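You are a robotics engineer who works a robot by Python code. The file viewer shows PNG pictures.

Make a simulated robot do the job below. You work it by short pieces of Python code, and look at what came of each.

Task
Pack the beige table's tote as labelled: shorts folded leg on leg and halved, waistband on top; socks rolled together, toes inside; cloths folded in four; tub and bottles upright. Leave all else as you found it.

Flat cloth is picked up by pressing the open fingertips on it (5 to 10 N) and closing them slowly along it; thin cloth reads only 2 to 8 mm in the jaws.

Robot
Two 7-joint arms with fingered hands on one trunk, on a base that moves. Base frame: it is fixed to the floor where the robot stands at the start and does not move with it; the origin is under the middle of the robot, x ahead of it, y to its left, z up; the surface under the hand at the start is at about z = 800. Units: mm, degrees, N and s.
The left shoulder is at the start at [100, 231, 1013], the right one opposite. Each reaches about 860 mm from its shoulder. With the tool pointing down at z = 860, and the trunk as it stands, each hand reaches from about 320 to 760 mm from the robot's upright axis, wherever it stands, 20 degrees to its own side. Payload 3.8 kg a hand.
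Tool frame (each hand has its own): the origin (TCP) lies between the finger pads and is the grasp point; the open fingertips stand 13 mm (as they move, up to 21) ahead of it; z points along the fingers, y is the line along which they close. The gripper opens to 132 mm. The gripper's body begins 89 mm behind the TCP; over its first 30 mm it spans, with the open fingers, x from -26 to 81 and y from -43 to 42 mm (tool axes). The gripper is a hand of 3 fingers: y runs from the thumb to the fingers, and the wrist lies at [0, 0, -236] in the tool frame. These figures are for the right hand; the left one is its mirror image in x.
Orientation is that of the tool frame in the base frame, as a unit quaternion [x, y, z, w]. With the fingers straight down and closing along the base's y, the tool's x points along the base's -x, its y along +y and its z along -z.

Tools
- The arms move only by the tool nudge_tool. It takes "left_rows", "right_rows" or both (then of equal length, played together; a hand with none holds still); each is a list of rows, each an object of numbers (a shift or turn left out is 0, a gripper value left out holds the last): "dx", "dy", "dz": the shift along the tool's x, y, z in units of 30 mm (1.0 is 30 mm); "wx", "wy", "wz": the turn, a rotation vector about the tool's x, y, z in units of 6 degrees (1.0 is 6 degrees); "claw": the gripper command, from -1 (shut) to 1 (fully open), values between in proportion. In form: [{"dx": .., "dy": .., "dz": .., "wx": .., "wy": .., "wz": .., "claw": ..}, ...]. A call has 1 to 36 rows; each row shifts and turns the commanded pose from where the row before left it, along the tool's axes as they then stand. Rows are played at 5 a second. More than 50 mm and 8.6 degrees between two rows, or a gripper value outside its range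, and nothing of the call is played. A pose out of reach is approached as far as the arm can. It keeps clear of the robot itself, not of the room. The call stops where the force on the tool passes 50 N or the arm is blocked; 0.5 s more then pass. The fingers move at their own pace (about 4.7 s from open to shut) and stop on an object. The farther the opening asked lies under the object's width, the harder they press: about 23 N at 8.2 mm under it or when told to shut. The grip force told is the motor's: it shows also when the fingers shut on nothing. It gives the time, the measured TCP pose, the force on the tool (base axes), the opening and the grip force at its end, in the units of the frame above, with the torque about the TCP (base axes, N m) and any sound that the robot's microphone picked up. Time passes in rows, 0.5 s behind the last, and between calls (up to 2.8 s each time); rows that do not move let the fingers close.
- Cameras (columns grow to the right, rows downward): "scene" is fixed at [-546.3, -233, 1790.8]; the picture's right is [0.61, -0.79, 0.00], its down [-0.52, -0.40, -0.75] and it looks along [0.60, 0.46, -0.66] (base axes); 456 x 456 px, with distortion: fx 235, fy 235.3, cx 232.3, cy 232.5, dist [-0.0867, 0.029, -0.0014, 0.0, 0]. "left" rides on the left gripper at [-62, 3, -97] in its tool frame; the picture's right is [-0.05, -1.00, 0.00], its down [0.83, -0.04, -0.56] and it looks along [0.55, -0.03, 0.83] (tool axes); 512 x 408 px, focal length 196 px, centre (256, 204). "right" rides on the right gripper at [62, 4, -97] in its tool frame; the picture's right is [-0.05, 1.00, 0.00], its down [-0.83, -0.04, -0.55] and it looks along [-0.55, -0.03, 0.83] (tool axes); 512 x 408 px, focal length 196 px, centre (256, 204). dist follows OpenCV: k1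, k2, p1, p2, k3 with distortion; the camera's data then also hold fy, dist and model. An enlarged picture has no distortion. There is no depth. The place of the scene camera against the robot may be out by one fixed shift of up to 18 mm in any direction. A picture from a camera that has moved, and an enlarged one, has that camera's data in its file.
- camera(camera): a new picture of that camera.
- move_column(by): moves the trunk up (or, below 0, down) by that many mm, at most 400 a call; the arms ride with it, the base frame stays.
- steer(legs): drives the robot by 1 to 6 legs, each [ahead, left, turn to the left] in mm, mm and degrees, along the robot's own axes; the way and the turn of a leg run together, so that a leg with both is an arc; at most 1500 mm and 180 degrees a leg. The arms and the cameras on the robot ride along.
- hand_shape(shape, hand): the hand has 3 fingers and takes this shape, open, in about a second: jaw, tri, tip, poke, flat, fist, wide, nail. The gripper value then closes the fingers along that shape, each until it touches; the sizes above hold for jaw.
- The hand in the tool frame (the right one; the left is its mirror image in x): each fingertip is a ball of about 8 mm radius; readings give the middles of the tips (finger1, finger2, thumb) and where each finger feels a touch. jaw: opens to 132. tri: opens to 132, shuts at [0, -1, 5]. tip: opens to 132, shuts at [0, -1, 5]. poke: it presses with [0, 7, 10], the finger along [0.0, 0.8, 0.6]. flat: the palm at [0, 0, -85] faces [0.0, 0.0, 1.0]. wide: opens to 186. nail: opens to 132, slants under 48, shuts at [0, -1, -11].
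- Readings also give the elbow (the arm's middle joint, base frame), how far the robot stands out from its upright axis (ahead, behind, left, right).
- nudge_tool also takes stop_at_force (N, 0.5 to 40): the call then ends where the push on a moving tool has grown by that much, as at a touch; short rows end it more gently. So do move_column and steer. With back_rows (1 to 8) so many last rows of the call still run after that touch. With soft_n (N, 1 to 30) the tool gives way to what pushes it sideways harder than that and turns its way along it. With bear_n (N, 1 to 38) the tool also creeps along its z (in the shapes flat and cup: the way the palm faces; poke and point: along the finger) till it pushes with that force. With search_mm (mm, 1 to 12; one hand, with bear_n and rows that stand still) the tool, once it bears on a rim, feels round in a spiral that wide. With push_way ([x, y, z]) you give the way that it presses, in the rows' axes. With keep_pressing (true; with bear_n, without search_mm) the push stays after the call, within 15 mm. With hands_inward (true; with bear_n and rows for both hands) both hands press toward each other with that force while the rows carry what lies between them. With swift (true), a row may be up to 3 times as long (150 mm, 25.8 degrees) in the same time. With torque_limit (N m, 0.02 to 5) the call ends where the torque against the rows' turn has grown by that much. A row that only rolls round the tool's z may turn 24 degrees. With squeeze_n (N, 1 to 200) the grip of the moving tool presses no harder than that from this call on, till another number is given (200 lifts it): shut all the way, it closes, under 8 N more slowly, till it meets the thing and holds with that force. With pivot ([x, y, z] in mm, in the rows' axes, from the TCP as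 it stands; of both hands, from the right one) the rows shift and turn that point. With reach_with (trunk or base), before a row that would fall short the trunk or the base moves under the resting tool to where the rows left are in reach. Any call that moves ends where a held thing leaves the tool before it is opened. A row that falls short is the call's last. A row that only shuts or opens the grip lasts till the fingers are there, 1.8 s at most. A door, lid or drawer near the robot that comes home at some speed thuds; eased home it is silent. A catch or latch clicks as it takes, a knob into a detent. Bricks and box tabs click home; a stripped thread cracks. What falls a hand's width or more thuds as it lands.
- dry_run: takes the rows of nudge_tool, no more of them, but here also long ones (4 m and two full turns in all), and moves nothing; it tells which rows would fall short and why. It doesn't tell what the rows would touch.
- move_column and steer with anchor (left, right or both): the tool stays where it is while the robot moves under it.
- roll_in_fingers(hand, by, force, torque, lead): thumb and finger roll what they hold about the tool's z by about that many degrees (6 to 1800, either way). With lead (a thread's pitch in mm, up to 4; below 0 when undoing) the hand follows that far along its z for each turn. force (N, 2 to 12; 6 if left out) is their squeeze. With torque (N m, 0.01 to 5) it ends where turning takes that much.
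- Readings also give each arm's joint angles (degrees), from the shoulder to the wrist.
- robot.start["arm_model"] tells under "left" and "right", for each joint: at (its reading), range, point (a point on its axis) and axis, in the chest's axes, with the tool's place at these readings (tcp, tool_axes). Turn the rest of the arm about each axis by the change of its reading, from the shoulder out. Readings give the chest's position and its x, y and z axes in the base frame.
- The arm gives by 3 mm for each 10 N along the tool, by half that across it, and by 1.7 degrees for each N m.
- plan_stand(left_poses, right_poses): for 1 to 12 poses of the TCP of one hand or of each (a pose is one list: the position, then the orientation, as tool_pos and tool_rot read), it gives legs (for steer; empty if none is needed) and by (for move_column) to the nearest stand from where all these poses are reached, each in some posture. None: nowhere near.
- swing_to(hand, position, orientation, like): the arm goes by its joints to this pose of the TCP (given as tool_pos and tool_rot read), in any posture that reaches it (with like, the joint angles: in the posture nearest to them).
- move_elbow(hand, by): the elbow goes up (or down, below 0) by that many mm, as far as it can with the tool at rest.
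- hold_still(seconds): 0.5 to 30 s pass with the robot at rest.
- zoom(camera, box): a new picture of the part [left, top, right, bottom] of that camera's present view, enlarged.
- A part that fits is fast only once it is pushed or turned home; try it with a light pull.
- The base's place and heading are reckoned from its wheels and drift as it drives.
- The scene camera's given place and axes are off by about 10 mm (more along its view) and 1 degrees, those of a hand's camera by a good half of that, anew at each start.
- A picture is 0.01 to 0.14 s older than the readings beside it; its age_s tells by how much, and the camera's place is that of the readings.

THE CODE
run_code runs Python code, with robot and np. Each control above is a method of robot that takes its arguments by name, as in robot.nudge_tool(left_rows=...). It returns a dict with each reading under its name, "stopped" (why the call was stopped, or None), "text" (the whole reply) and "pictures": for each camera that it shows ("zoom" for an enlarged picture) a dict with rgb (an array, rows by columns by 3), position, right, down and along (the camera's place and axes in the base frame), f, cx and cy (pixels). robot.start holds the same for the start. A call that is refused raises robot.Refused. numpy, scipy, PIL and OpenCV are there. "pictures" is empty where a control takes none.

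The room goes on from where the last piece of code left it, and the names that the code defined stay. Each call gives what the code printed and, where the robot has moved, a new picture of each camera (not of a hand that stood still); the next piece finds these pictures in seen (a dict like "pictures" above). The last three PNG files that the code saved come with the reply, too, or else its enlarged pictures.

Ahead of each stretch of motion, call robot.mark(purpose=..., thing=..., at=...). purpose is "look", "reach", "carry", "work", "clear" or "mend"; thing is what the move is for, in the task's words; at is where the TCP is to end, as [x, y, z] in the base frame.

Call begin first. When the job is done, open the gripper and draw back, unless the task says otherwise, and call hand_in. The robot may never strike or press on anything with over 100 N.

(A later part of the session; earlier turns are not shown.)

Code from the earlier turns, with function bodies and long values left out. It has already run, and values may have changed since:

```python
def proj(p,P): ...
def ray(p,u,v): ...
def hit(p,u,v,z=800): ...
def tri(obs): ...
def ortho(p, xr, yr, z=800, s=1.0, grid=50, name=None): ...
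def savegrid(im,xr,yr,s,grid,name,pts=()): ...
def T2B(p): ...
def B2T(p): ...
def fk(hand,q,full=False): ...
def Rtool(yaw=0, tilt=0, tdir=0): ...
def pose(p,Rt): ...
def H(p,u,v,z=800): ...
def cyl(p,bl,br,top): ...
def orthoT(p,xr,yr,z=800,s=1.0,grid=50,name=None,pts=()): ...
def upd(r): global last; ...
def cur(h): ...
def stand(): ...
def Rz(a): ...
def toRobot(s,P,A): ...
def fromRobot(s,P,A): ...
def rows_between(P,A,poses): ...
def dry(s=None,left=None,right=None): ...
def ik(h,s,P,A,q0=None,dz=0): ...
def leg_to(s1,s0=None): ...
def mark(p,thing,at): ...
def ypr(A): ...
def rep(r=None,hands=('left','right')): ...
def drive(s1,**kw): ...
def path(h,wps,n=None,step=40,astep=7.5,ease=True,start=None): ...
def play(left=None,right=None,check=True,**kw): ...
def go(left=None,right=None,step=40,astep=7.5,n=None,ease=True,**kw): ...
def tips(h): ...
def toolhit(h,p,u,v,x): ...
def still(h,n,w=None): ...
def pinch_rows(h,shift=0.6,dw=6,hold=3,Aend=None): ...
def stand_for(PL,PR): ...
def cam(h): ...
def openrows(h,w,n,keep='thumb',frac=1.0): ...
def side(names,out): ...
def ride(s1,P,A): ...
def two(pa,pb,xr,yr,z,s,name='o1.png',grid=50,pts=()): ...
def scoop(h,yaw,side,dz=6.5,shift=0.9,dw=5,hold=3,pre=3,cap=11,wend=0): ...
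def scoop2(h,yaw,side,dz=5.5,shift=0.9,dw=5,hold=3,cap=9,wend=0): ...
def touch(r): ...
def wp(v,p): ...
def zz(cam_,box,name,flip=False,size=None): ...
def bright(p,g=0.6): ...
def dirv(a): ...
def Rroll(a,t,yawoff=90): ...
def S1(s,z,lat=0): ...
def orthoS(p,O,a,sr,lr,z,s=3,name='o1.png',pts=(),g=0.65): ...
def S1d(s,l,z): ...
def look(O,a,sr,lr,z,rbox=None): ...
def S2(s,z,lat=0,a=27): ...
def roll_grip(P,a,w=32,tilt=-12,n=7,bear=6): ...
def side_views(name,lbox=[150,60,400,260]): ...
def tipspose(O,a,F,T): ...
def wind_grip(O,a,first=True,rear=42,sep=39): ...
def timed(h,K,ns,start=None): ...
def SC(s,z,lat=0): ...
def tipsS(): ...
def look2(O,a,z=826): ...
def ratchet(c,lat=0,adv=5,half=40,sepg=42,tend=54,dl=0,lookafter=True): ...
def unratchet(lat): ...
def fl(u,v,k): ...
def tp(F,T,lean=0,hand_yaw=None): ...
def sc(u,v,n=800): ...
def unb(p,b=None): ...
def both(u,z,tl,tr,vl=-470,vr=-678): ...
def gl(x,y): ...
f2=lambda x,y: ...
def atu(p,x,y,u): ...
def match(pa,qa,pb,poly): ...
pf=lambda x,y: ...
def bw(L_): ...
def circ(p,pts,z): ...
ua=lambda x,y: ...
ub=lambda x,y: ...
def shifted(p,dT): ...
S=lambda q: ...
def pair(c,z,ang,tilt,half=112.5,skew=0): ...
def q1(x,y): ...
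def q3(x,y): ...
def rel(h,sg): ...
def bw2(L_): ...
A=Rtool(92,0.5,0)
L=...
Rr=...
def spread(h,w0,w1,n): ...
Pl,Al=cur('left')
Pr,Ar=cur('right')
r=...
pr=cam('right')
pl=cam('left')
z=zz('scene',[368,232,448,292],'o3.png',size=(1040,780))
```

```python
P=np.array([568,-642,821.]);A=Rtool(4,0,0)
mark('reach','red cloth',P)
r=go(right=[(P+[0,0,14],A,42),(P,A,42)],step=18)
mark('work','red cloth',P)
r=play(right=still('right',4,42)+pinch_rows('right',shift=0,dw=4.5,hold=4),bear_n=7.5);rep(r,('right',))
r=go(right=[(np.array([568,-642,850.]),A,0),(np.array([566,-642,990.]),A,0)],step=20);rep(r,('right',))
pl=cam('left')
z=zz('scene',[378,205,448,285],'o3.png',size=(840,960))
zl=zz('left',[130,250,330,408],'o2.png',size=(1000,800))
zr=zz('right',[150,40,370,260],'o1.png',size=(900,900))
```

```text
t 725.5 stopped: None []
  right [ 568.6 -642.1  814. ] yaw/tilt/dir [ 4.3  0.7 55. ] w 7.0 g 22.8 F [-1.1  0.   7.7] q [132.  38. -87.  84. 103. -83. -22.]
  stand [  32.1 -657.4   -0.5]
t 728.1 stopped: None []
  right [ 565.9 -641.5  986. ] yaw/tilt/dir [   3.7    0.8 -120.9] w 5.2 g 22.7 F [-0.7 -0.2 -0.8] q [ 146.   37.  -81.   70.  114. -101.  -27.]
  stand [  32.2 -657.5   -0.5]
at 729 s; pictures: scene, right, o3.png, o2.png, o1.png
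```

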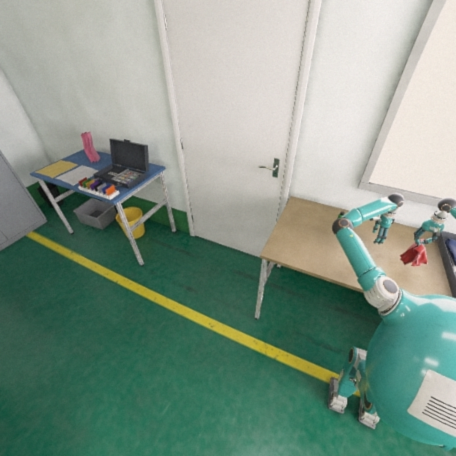

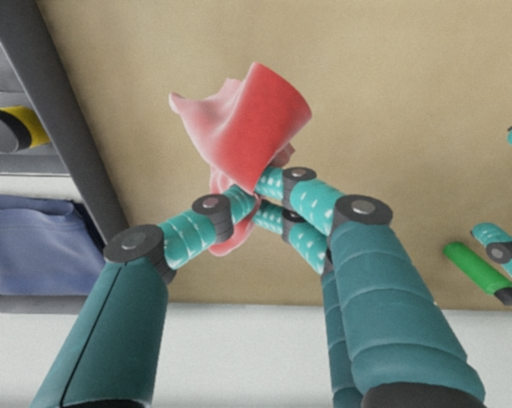

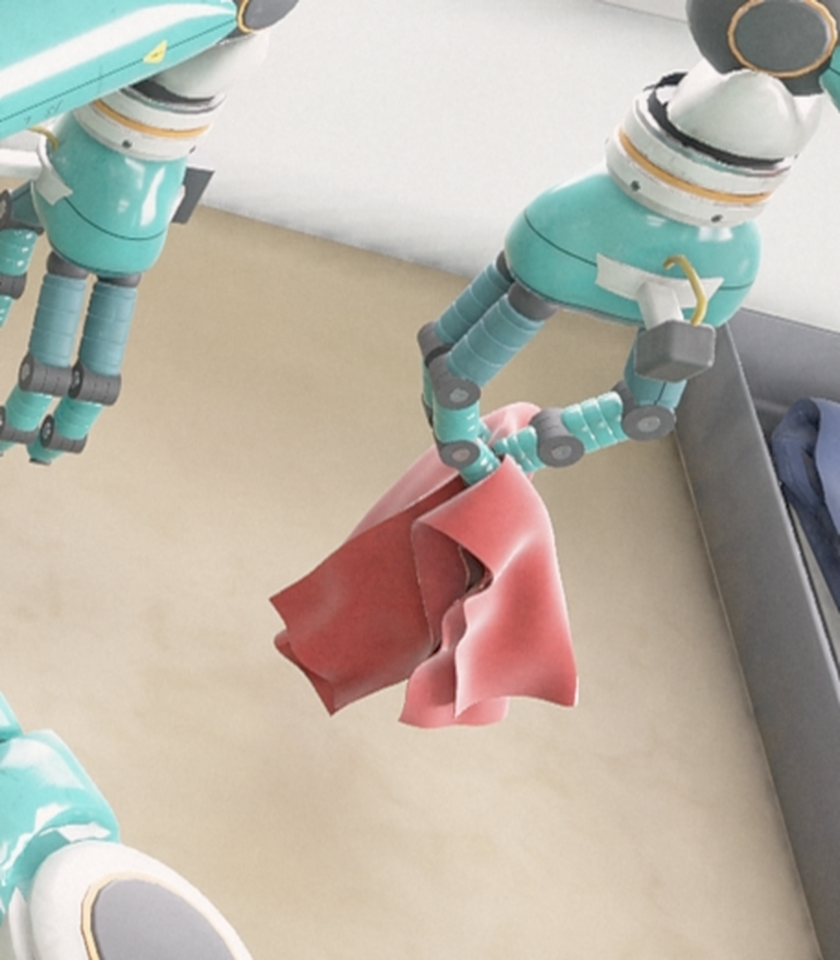

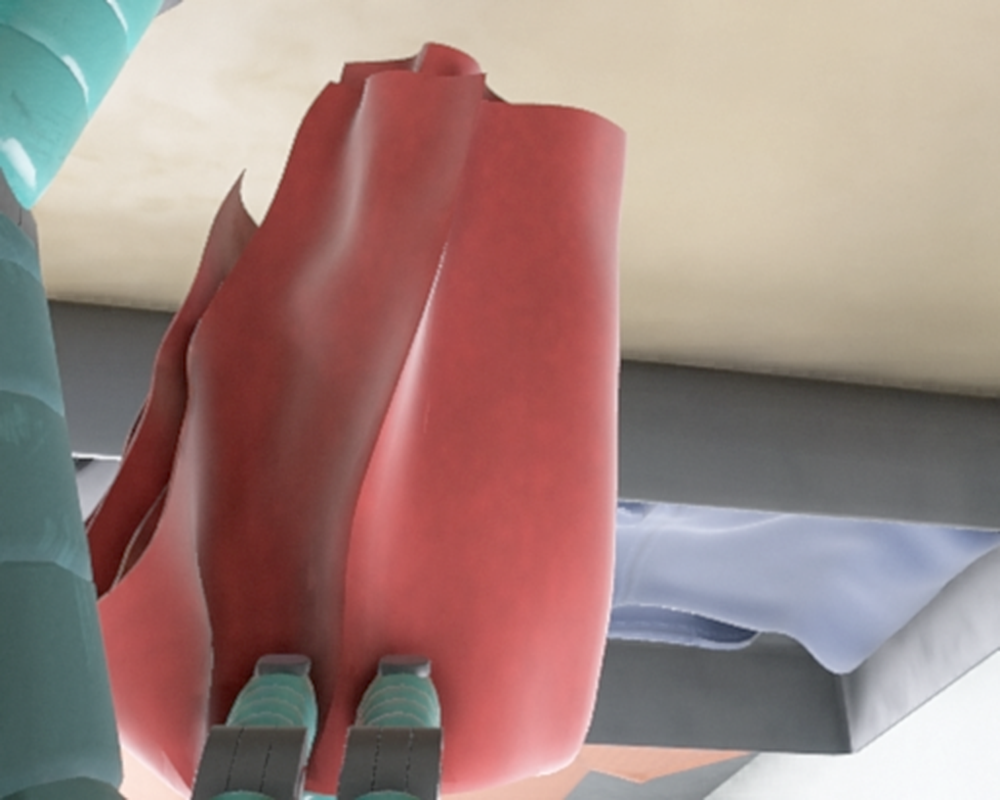

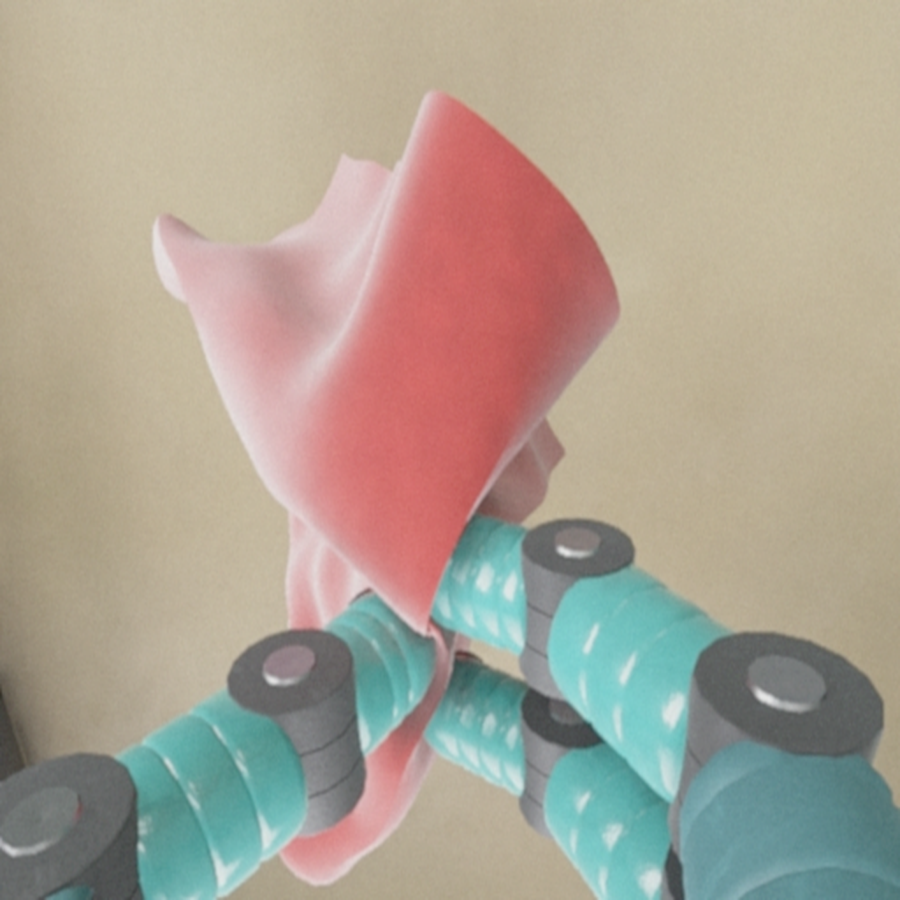

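```python
mark('carry','red cloth',[367,-1150,1045])
r=go(right=[(np.array([520,-700,1030.]),Rtool(25,0,0),0),(np.array([375,-864,1045.]),Rtool(89.1,0,0),0)],step=24,astep=6);rep(r,('right',))
r=drive((22,-950,0));rep(r,('left','right'))
pr=cam('right');pl=cam('left')
two(pr,pr,(280,640),(-1290,-1000),867,2,grid=20)
orthoT(pr,(280,640),(-1290,-1000),z=867,s=2,grid=20,name='t1.png');orthoT(pr,(280,640),(-1290,-1000),z=815,s=2,grid=20,name='t2.png');side(['t1.png','t2.png'],'o1.png')
zr=zz('right',[130,40,390,300],'o2.png',size=(900,900))
zl=zz('left',[130,280,330,408],'o3.png',size=(1000,640))
```

```text
t 733.0 stopped: None []
  right [ 375.3 -864.3 1044.5] yaw/tilt/dir [89.4  0.2 83.5] w 4.6 g 23.0 F [-0.7 -0.1 -0.8] q [ 143.   83.  -57.  120.  134. -112.  -98.]
  stand [  32.2 -657.4   -0.5]
t 736.8 stopped: None []
  left [ 562.2 -723.2  948. ] yaw/tilt/dir [100.1   0.7  -7.4] w 70.4 g 0.1 F [ 1.  -0.2 -0.9] q [126.  73. -65.  94. -75. 106.  63.]
  right [  366.9 -1154.   1043.9] yaw/tilt/dir [89.6  0.2 83.7] w 4.6 g 23.4 F [-0.6 -0.1 -0.8] q [ 144.   83.  -59.  120.  134. -112.  -98.]
  stand [  21.6 -952.9   -0.3]
at 738 s; pictures: scene, right, left, o1.png, o2.png, o3.png
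```

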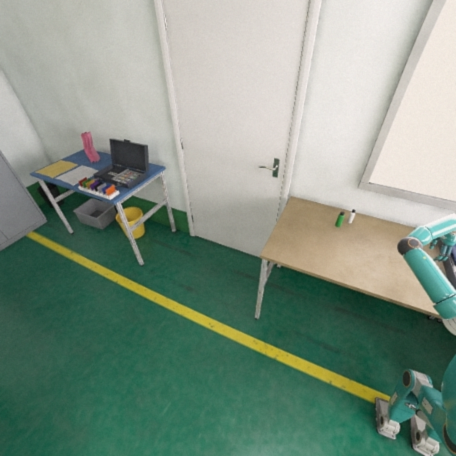

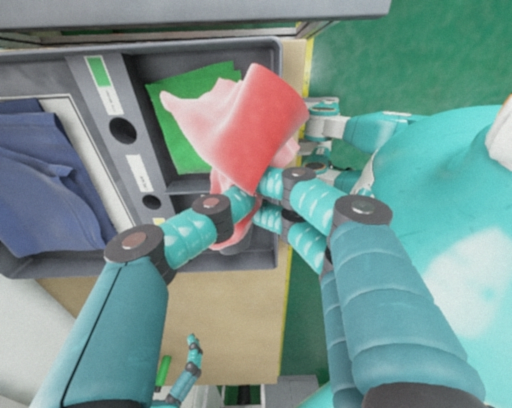

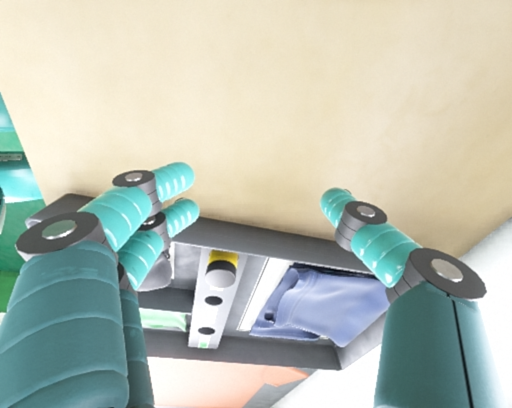

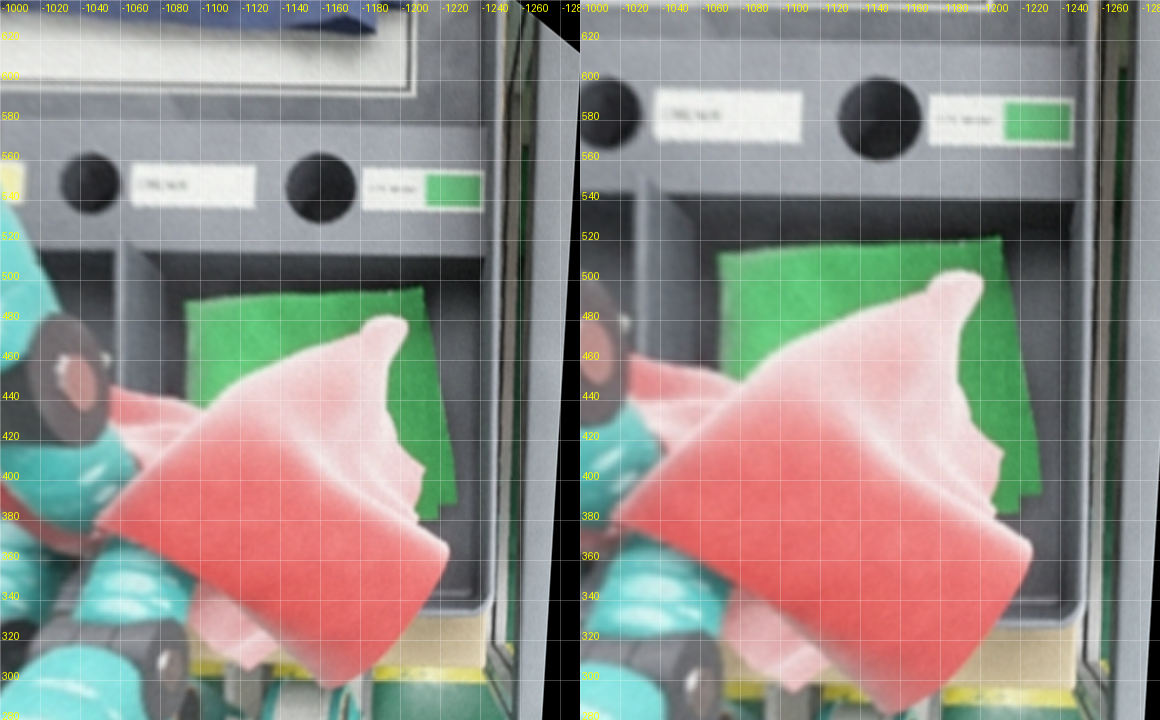

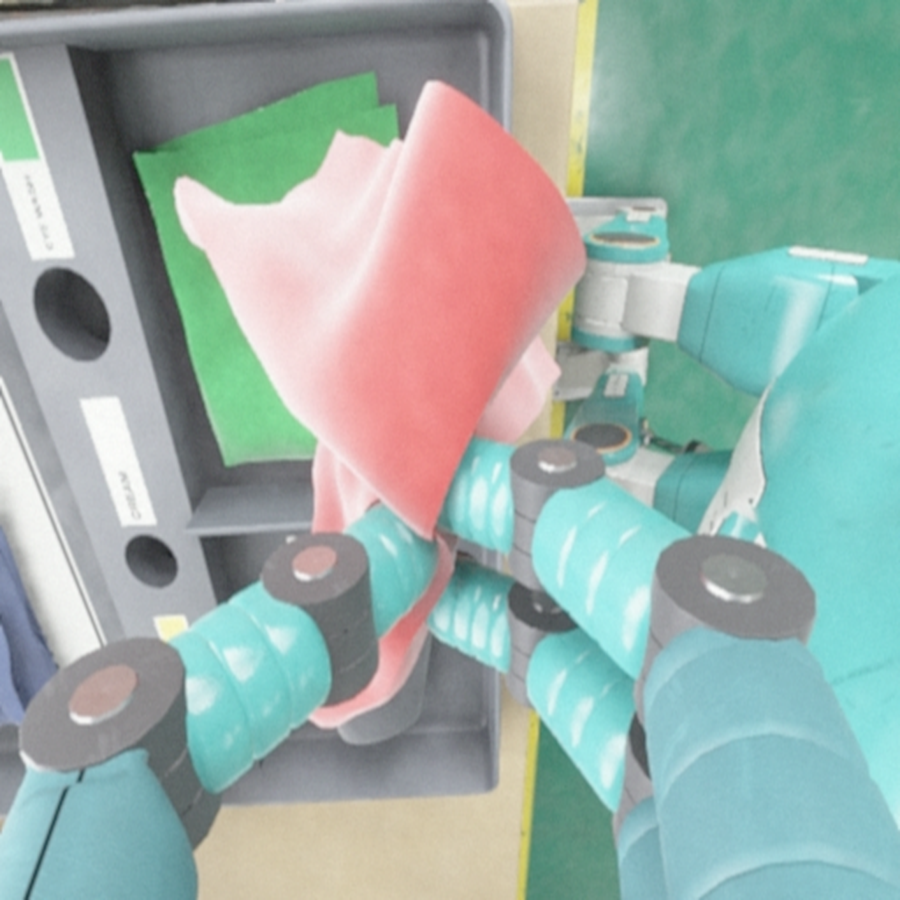

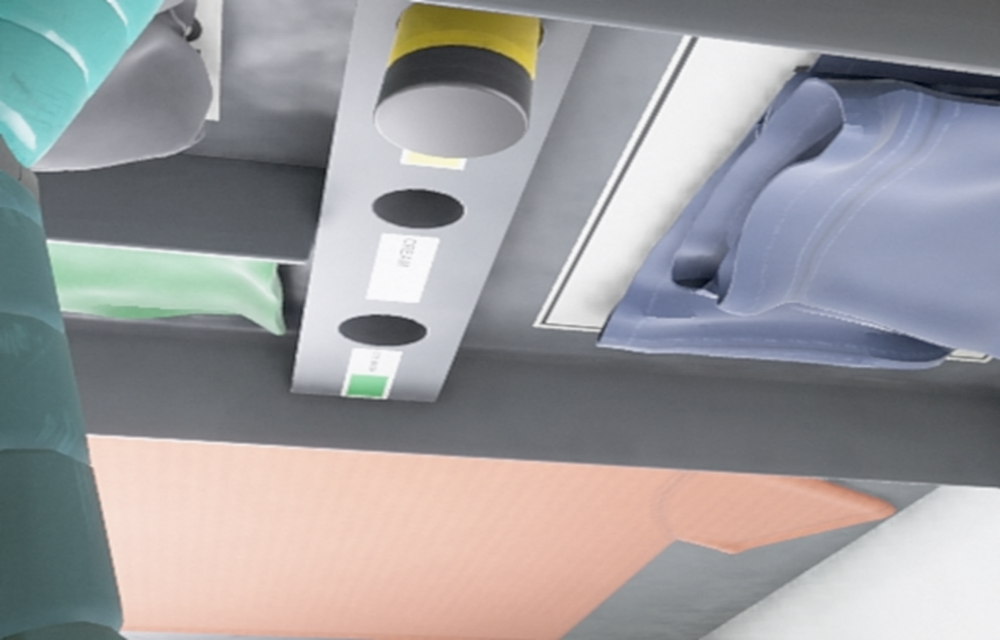

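```python
for nm,(x,y) in dict(tip=(168,96),corner=(230,79),ridge_end=(254,64),lip=(311,113),left=(294,150)).items():
    print(nm,[H(pr,x,y,1044-d).round() for d in (30,60,100,135)])
v0=-1143
for u0,t in ((296,3),(275,3),(275,8),(262,8),(262,14)):
    print(u0,t,dry(None,right=[(np.array([u0+20,v0,1020.]),Rtool(89,t,0)),(np.array([u0,v0,1016.]),Rtool(89,t,0)),(np.array([u0,v0,975.]),Rtool(89,t,0))])[:200].split('\n')[0])
```

```text
tip [array([  414., -1208.,  1014.]), array([  426., -1206.,   984.]), array([  442., -1203.,   944.]), array([  456., -1201.,   909.])]
corner [array([  377., -1214.,  1014.]), array([  381., -1213.,   984.]), array([  385., -1212.,   944.]), array([  389., -1212.,   909.])]
ridge_end [array([  364., -1220.,  1014.]), array([  364., -1220.,   984.]), array([  364., -1222.,   944.]), array([  364., -1223.,   909.])]
lip [array([  331., -1194.,  1014.]), array([  324., -1188.,   984.]), array([  314., -1182.,   944.]), array([  305., -1175.,   909.])]
left [array([  340., -1172.,  1014.]), array([  335., -1161.,   984.]), array([  328., -1147.,   944.]), array([  321., -1135.,   909.])]
296 3 every row is in reach
275 3 every row is in reach
275 8 right hand would fall short: row 3 (row 3: joint 4 at its end (1 is at the shoulder); short by 17.0 mm and 0.0 degrees; another posture of the arm reaches the last pose; with reach_with the robot look
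262 8 right hand would fall short: row 3 (row 3: joint 4 at its end (1 is at the shoulder); short by 27.0 mm and 0.0 degrees; another posture of the arm reaches the last pose; with reach_with the robot look
262 14 right hand would fall short: row 3 (row 3: joint 4, 6 at its end (1 is at the shoulder); short by 39.0 mm and 0.0 degrees; the last pose is in reach with the trunk moved by -50.0 mm; with reach_with t
at 738 s; pictures: scene
```

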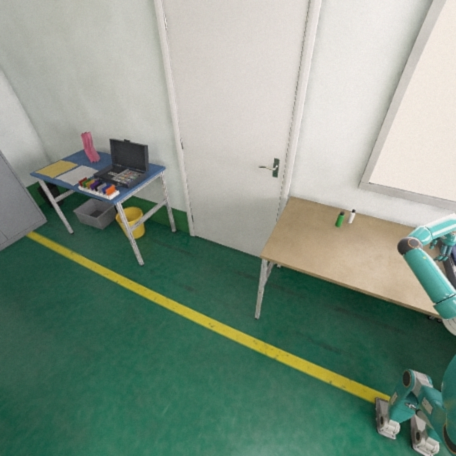

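```python
for u0,t in ((262,0),(255,-3),(250,-6),(245,-10),(240,-14)):
    print(u0,t,dry(None,right=[(np.array([u0+40,v0,1020.]),Rtool(89,t/2,0)),(np.array([u0,v0,1008.]),Rtool(89,t,0)),(np.array([u0,v0,975.]),Rtool(89,t,0)),(np.array([u0+30,v0,958.]),Rtool(89,t,0))])[:200].split('\n')[0])
```

```text
262 0 every row is in reach
255 -3 every row is in reach
250 -6 every row is in reach
245 -10 every row is in reach
240 -14 every row is in reach
at 738 s; pictures: scene
```

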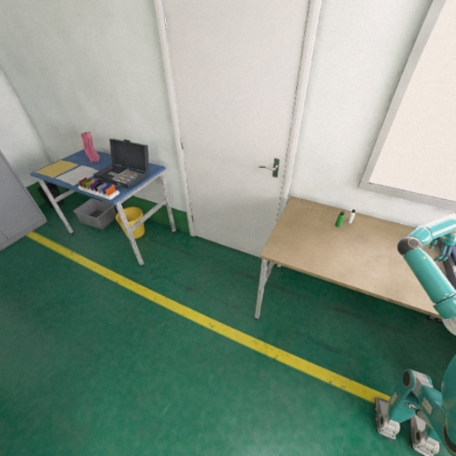

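```python
v0=-1143
def W(u,z,t,w=0): return (np.array([u,v0,z],float),Rtool(89,t,180),w)
mark('carry','red cloth',[482,v0,842])
r=go(right=[W(300,1024,2),W(253,1004,6),W(253,972,6),W(285,958,4),W(335,946,6)],step=14,astep=4);rep(r,('right',))
zr=zz('right',[130,40,390,300],'o2.png',size=(900,900))
zl=zz('left',[0,150,200,350],'o3.png',size=(800,800))
```

```text
t 742.4 stopped: None []
  right [  335.4 -1143.3   946.6] yaw/tilt/dir [ 89.2   6.1 178.8] w 4.6 g 22.8 F [-0.8 -0.2 -0.8] q [ 130.   85.  -57.  135.  131. -101.  -93.]
  stand [  21.7 -953.1   -0.3]
at 743 s; pictures: scene, right, o2.png, o3.png
```

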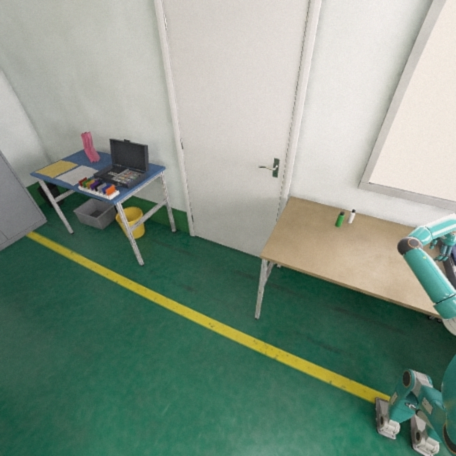

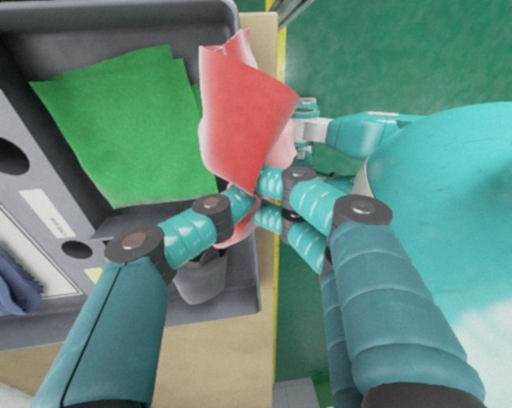

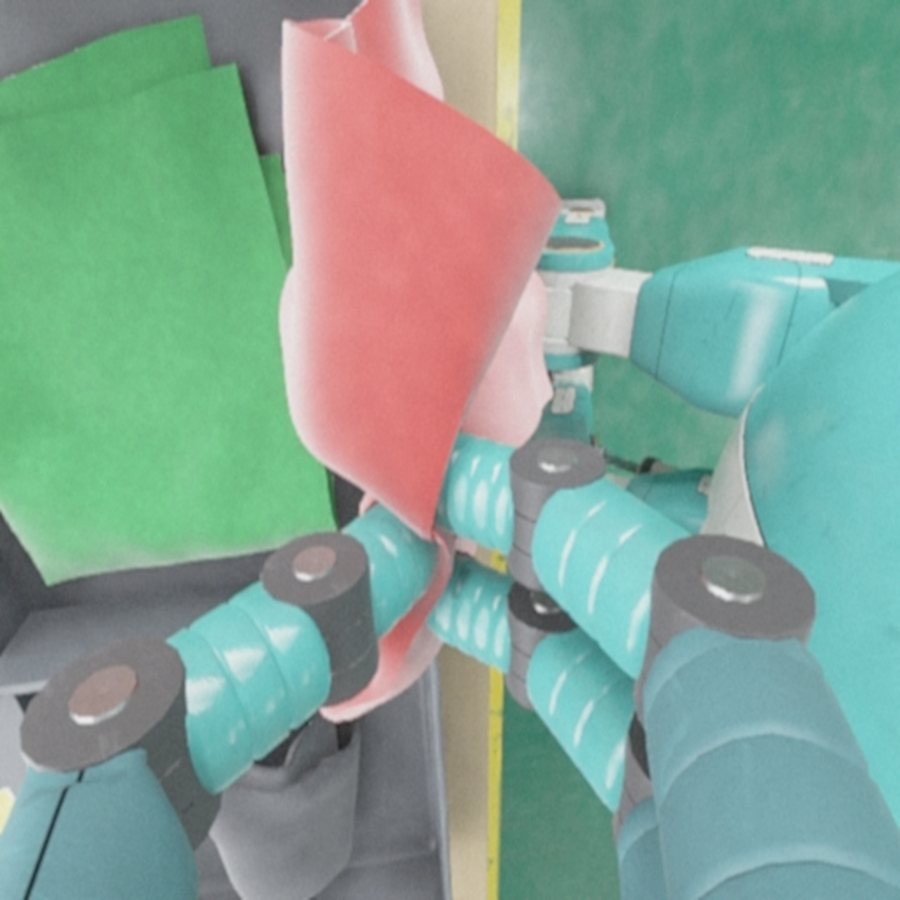

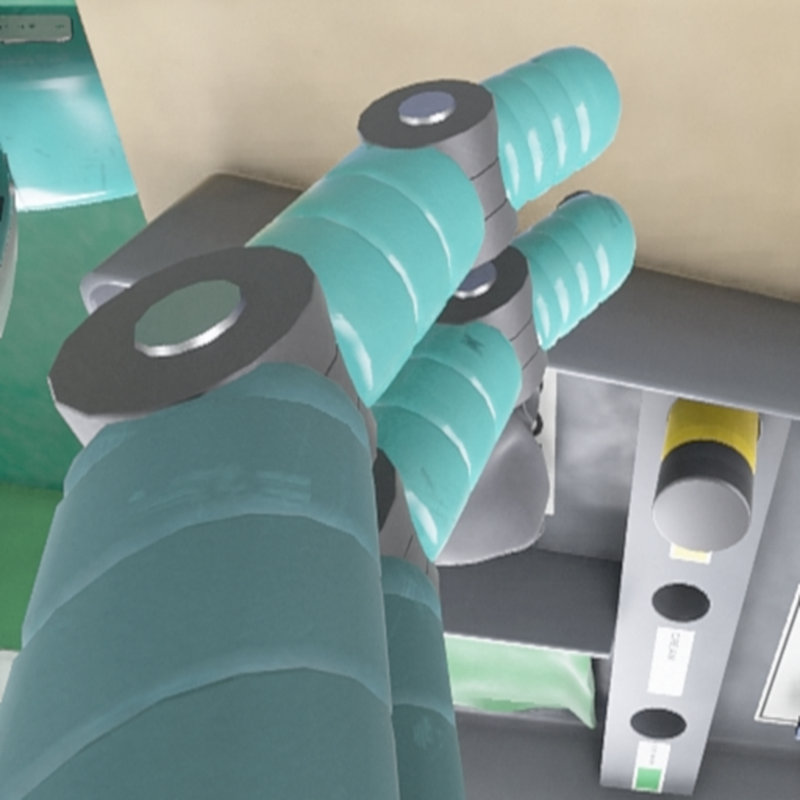

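```python
r=go(right=[W(372,930,10),W(412,906,16)],step=12,astep=4);rep(r,('right',))
zr=zz('right',[150,20,450,320],'o2.png',size=(900,900))
pr=cam('right');orthoT(pr,(260,560),(-1290,-1000),z=875,s=3,grid=20,name='o1.png')
zl=zz('left',[60,230,240,408],'o3.png',size=(800,800))
```

```text
t 744.8 stopped: None []
  right [  411.7 -1142.8   906.4] yaw/tilt/dir [  88.7   15.7 -179.6] w 4.6 g 22.3 F [-0.7 -0.2 -0.5] q [ 122.   77.  -64.  117.  123. -104. -105.]
  stand [  21.7 -953.1   -0.3]
at 745 s; pictures: scene, right, o2.png, o1.png, o3.png
```

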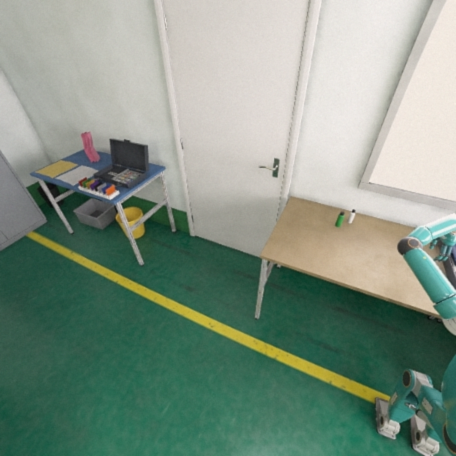

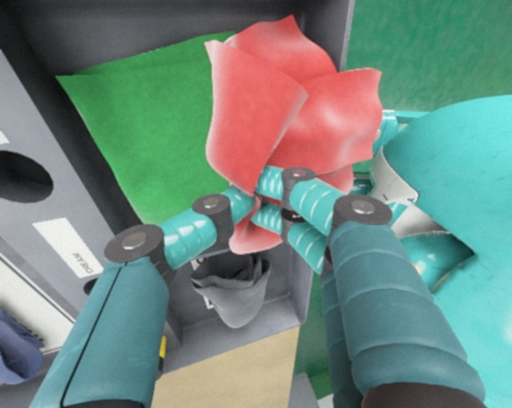

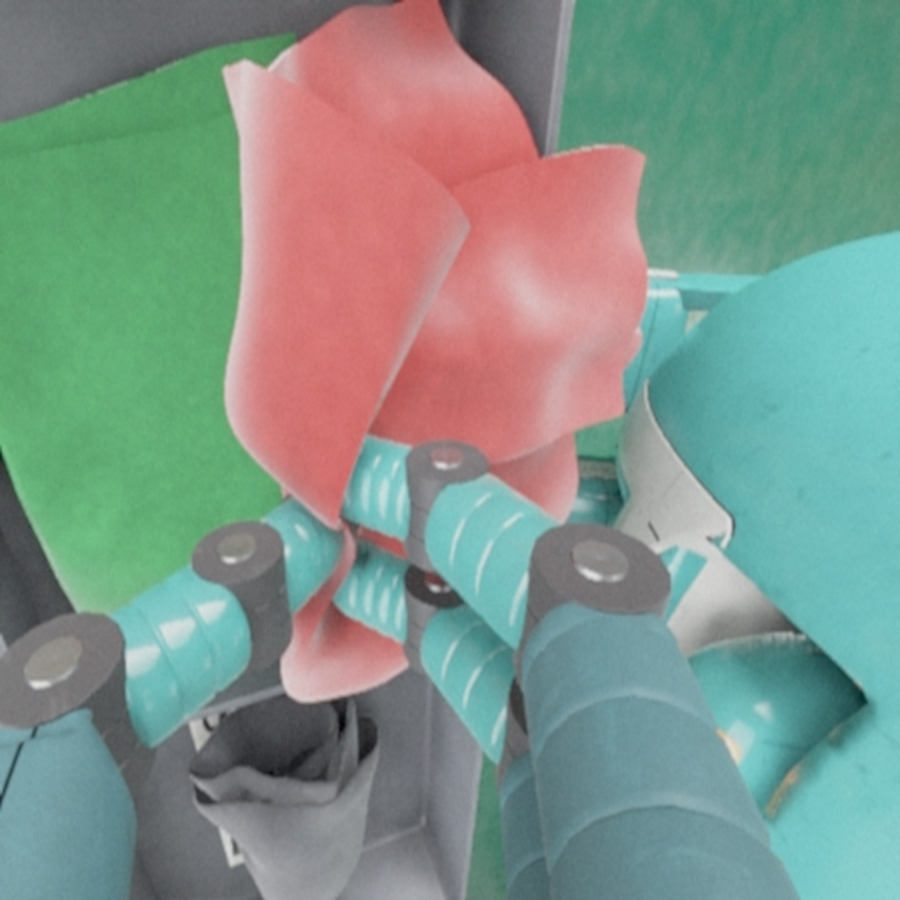

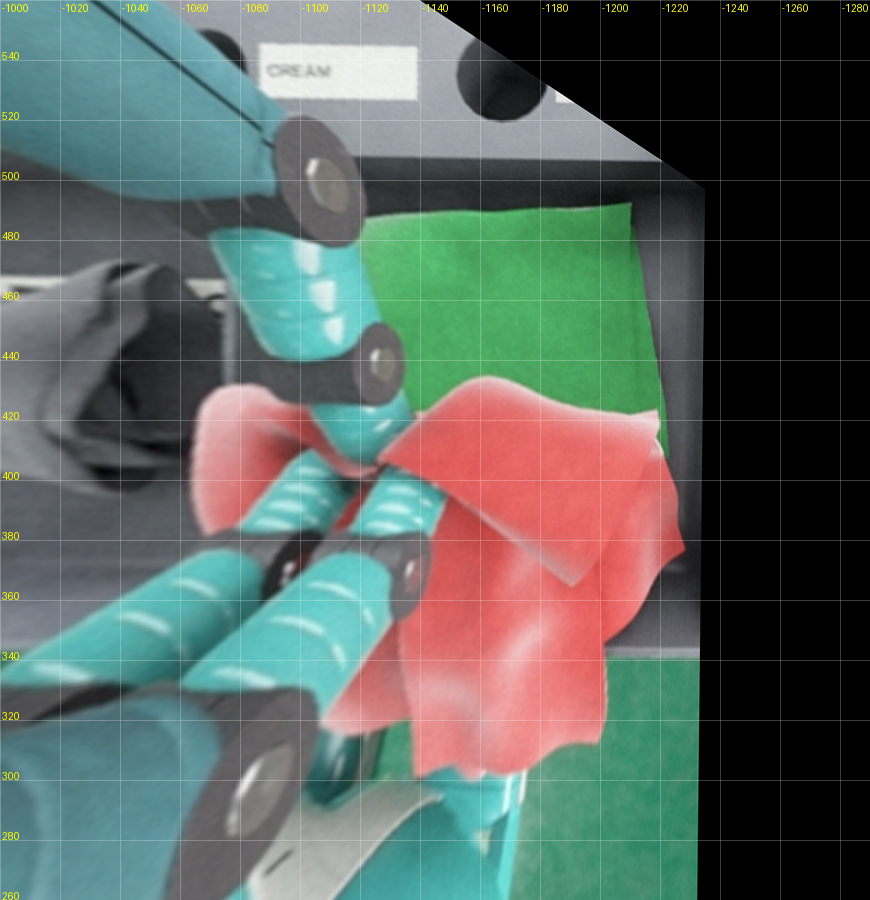

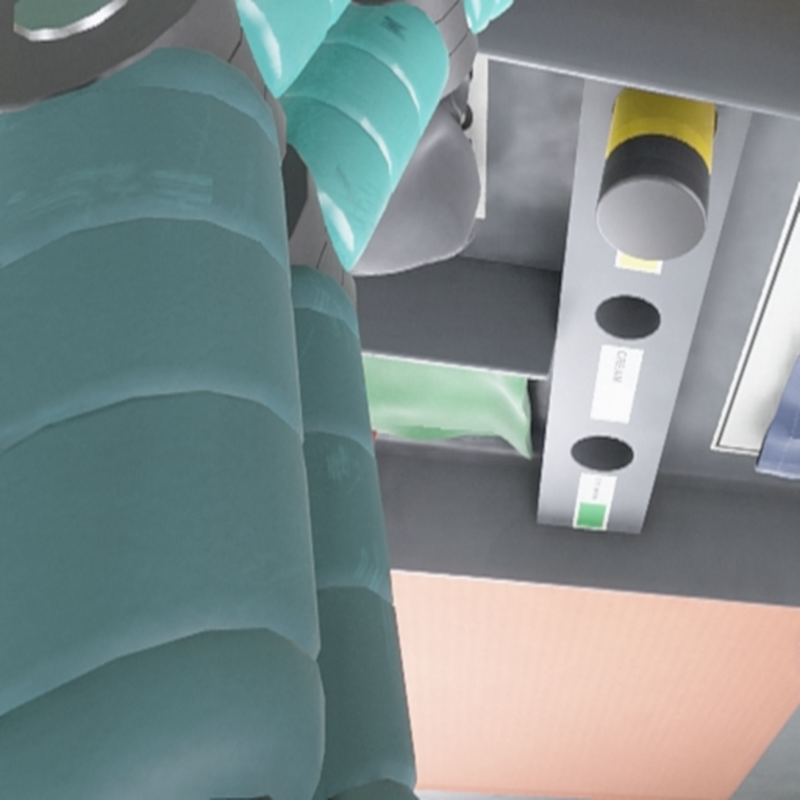

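```python
r=go(right=[W(448,890,19),W(474,864,22),W(484,843,22)],step=11,astep=4,stop_at_force=8);rep(r,('right',))
zr=zz('right',[150,0,500,330],'o2.png',size=(950,900))
pr=cam('right');orthoT(pr,(300,560),(-1270,-1020),z=828,s=3.4,grid=20,name='o1.png')
zl=zz('left',[120,290,220,390],'o3.png',size=(800,800))
```

```text
t 749.4 stopped: None []
  right [  484.  -1142.8   842.3] yaw/tilt/dir [  89.1   22.1 -180. ] w 4.6 g 23.7 F [-0.7 -0.3 -0.3] q [ 115.   68.  -69.   98.  115. -106. -119.]
  stand [  21.7 -953.1   -0.3]
at 753 s; pictures: scene, right, o2.png, o1.png, o3.png
```

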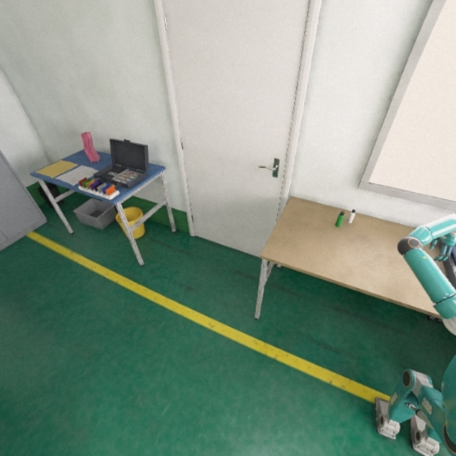

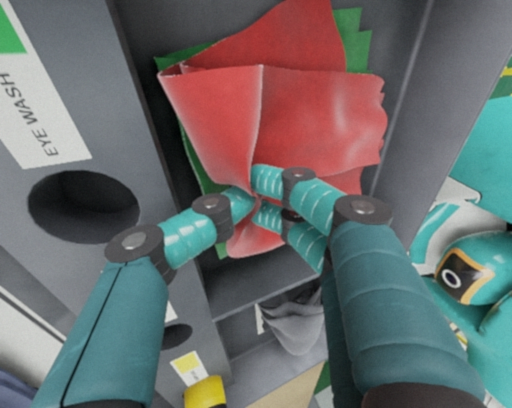

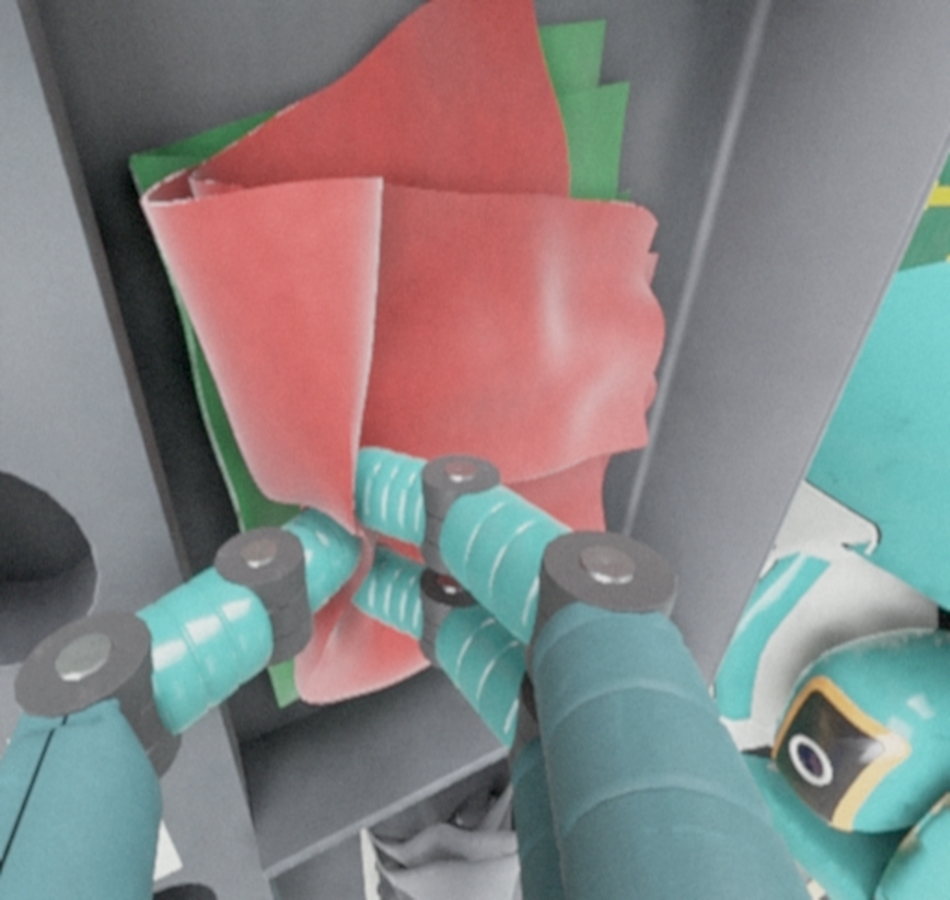

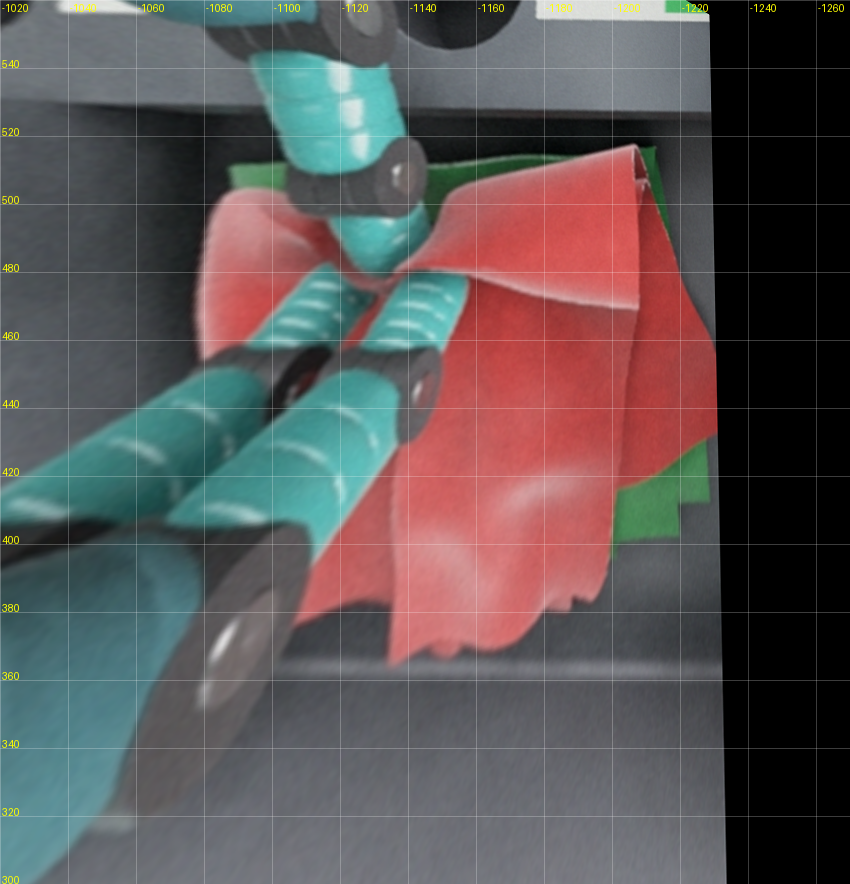

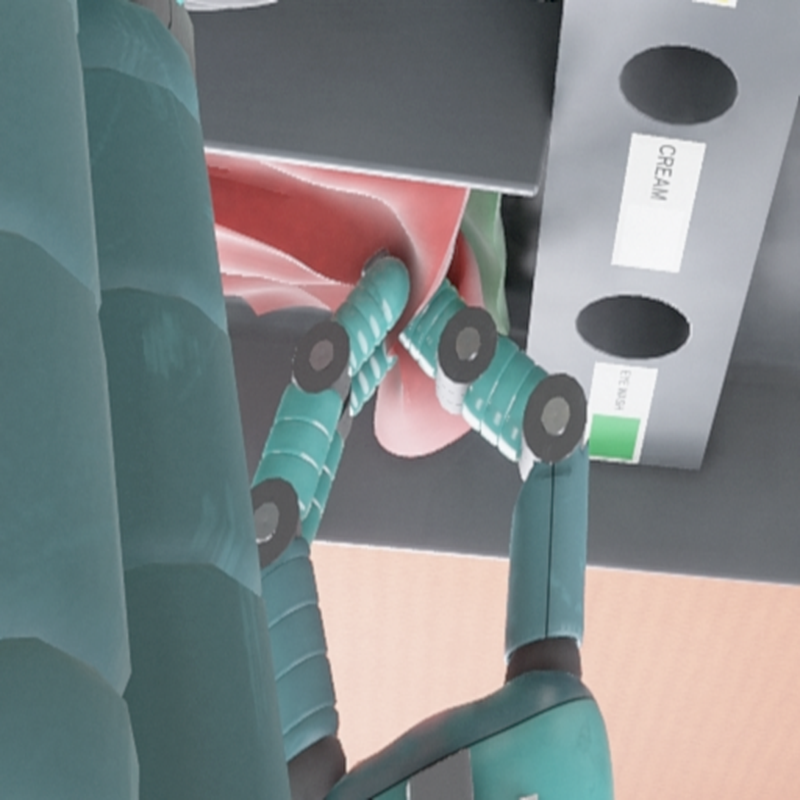

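```python
mark('mend','red cloth',[400,v0,1010])
r=go(right=[W(462,892,18),W(425,940,10),W(402,985,3),W(400,1012,0)],step=16,astep=5);rep(r,('right',))
zr=zz('right',[130,20,390,280],'o2.png',size=(900,900))
zl=zz('left',[40,250,240,408],'o3.png',size=(1000,790))
```

```text
t 757.1 stopped: None []
  right [  400.7 -1142.5  1011.9] yaw/tilt/dir [ 88.9   0.2 173.3] w 4.6 g 22.8 F [-0.8 -0.3 -0.8] q [ 136.   80.  -57.  119.  126. -110.  -99.]
  stand [  21.7 -953.1   -0.3]
at 758 s; pictures: scene, right, o2.png, o3.png
```

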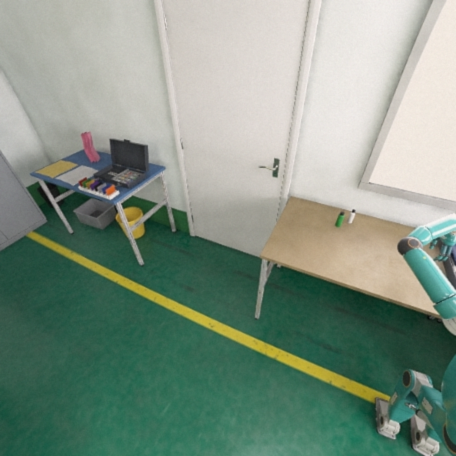

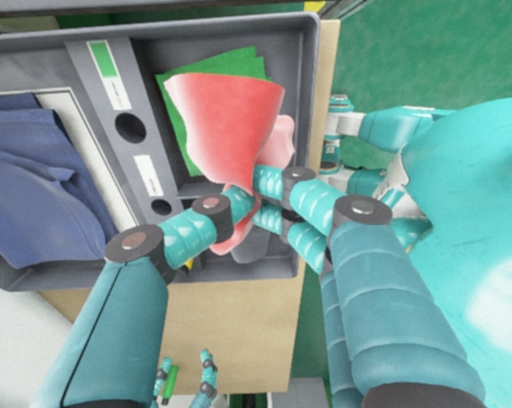

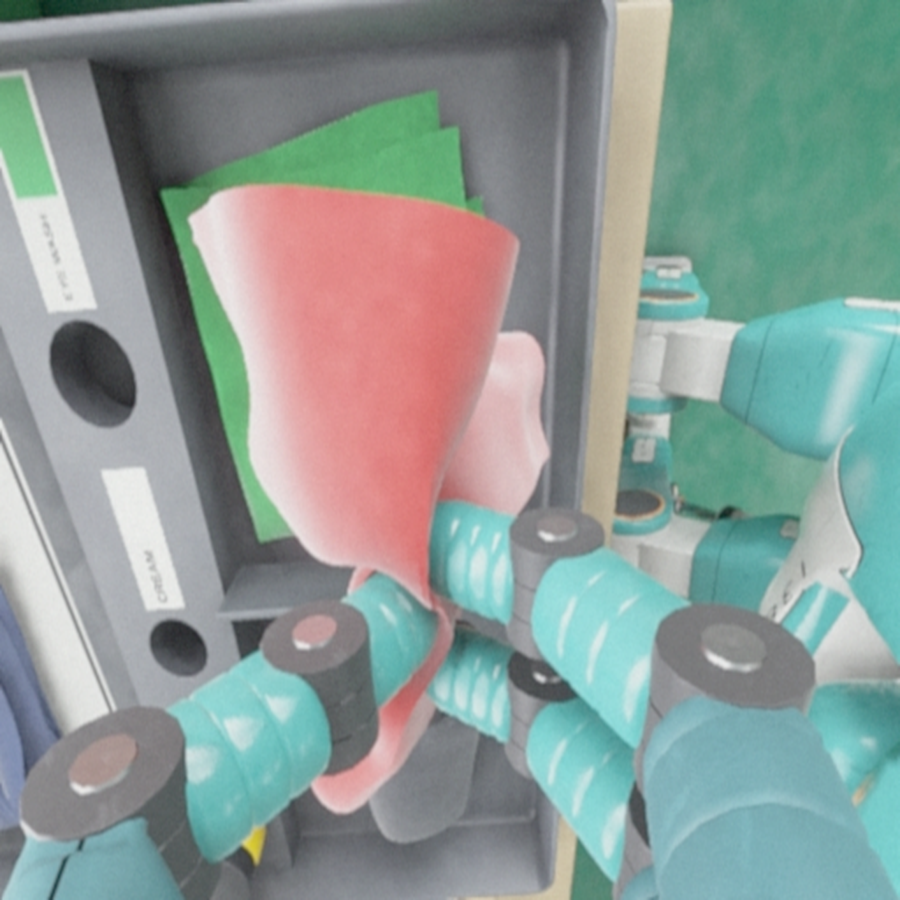

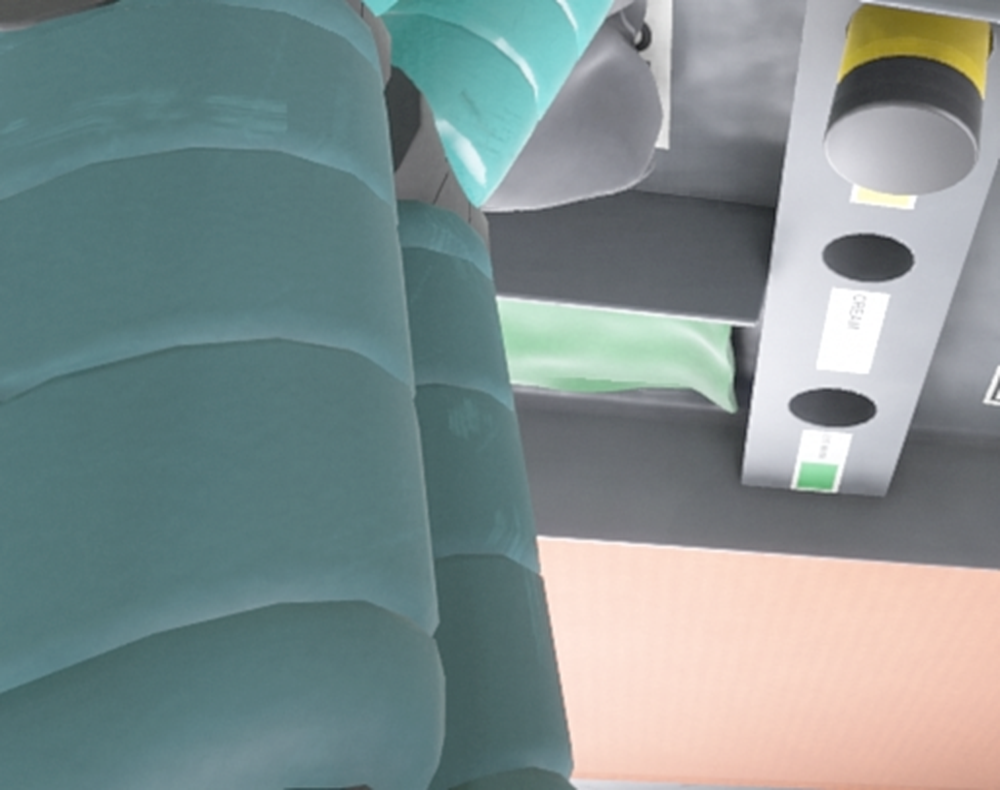

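```python
from scipy.optimize import least_squares
hh,ww=zr['rgb'].shape[:2]
pts=[(517,238),(490,218),(440,205),(380,195),(320,187),(260,183),(225,188),(205,203),(190,218)]
o=B2T(zr['position']);D=[B2T(zr['position']+ray(zr,x*ww/900,y*hh/900))-o for x,y in pts]
P,A=cur('right');print(o-P)
for R0,G in ((60,P+[3,-6,4]),(66,P+[0,0,8]),(55,P+[5,-12,0])):
  for s0 in (-30,0):
    def res(t):
        X=np.array([o+d*k for d,k in zip(D,t[:-1])]);s=t[-1]+np.r_[0,np.cumsum(np.linalg.norm(np.diff(X,axis=0),axis=1))]
        return np.r_[np.linalg.norm(X-G,axis=1)-np.hypot(R0,s),0.05*np.diff(t[:-1],2)]
    f=least_squares(res,np.r_[np.linspace(115,150,len(D)),s0]);t=f.x
    X=np.array([o+d*k for d,k in zip(D,t[:-1])]);s=t[-1]+np.r_[0,np.cumsum(np.linalg.norm(np.diff(X,axis=0),axis=1))]
    print(R0,round(f.cost,2),'s',s.round(),'\n  du',(X-P)[:,0].round(),'dv',(X-P)[:,1].round(),'dz',(X-P)[:,2].round())
```

```text
[ -4.5 -61.9  98.6]
60 0.76 s [-38. -25. -12.   1.  12.  22.  31.  41.  53.] 
  du [-22. -15.  -5.   6.  16.  25.  33.  40.  47.] dv [-52. -56. -59. -61. -63. -64. -64. -63. -61.] dz [-44. -33. -25. -19. -14. -11. -16. -24. -33.]
60 0.76 s [-38. -25. -12.   1.  12.  22.  31.  42.  53.] 
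  du [-22. -15.  -5.   6.  16.  25.  33.  40.  47.] dv [-52. -56. -59. -61. -63. -64. -64. -63. -61.] dz [-44. -33. -25. -19. -14. -11. -16. -24. -33.]
66 0.8 s [-45. -29. -14.  -0.  11.  21.  28.  37.  46.] 
  du [-23. -16.  -5.   5.  15.  23.  30.  36.  42.] dv [-52. -56. -59. -61. -63. -64. -64. -63. -61.] dz [-48. -34. -24. -16.  -9.  -5.  -8. -15. -21.]
66 0.8 s [-45. -29. -14.  -0.  11.  21.  28.  37.  46.] 
  du [-23. -16.  -5.   5.  15.  23.  30.  36.  42.] dv [-52. -56. -59. -61. -63. -64. -64. -63. -61.] dz [-48. -34. -24. -16.  -9.  -5.  -8. -15. -21.]
55 0.43 s [-42. -29. -15.  -2.   9.  20.  27.  38.  51.] 
  du [-23. -16.  -5.   6.  16.  26.  33.  40.  48.] dv [-52. -56. -59. -61. -63. -64. -64. -63. -61.] dz [-49. -38. -31. -25. -19. -16. -18. -26. -36.]
55 0.43 s [-42. -29. -15.  -2.   9.  20.  27.  38.  51.] 
  du [-23. -16.  -5.   6.  16.  26.  33.  40.  48.] dv [-52. -56. -59. -61. -63. -64. -64. -63. -61.] dz [-49. -38. -31. -25. -19. -16. -18. -26. -36.]
at 758 s; pictures: none, as the robot has not moved
```

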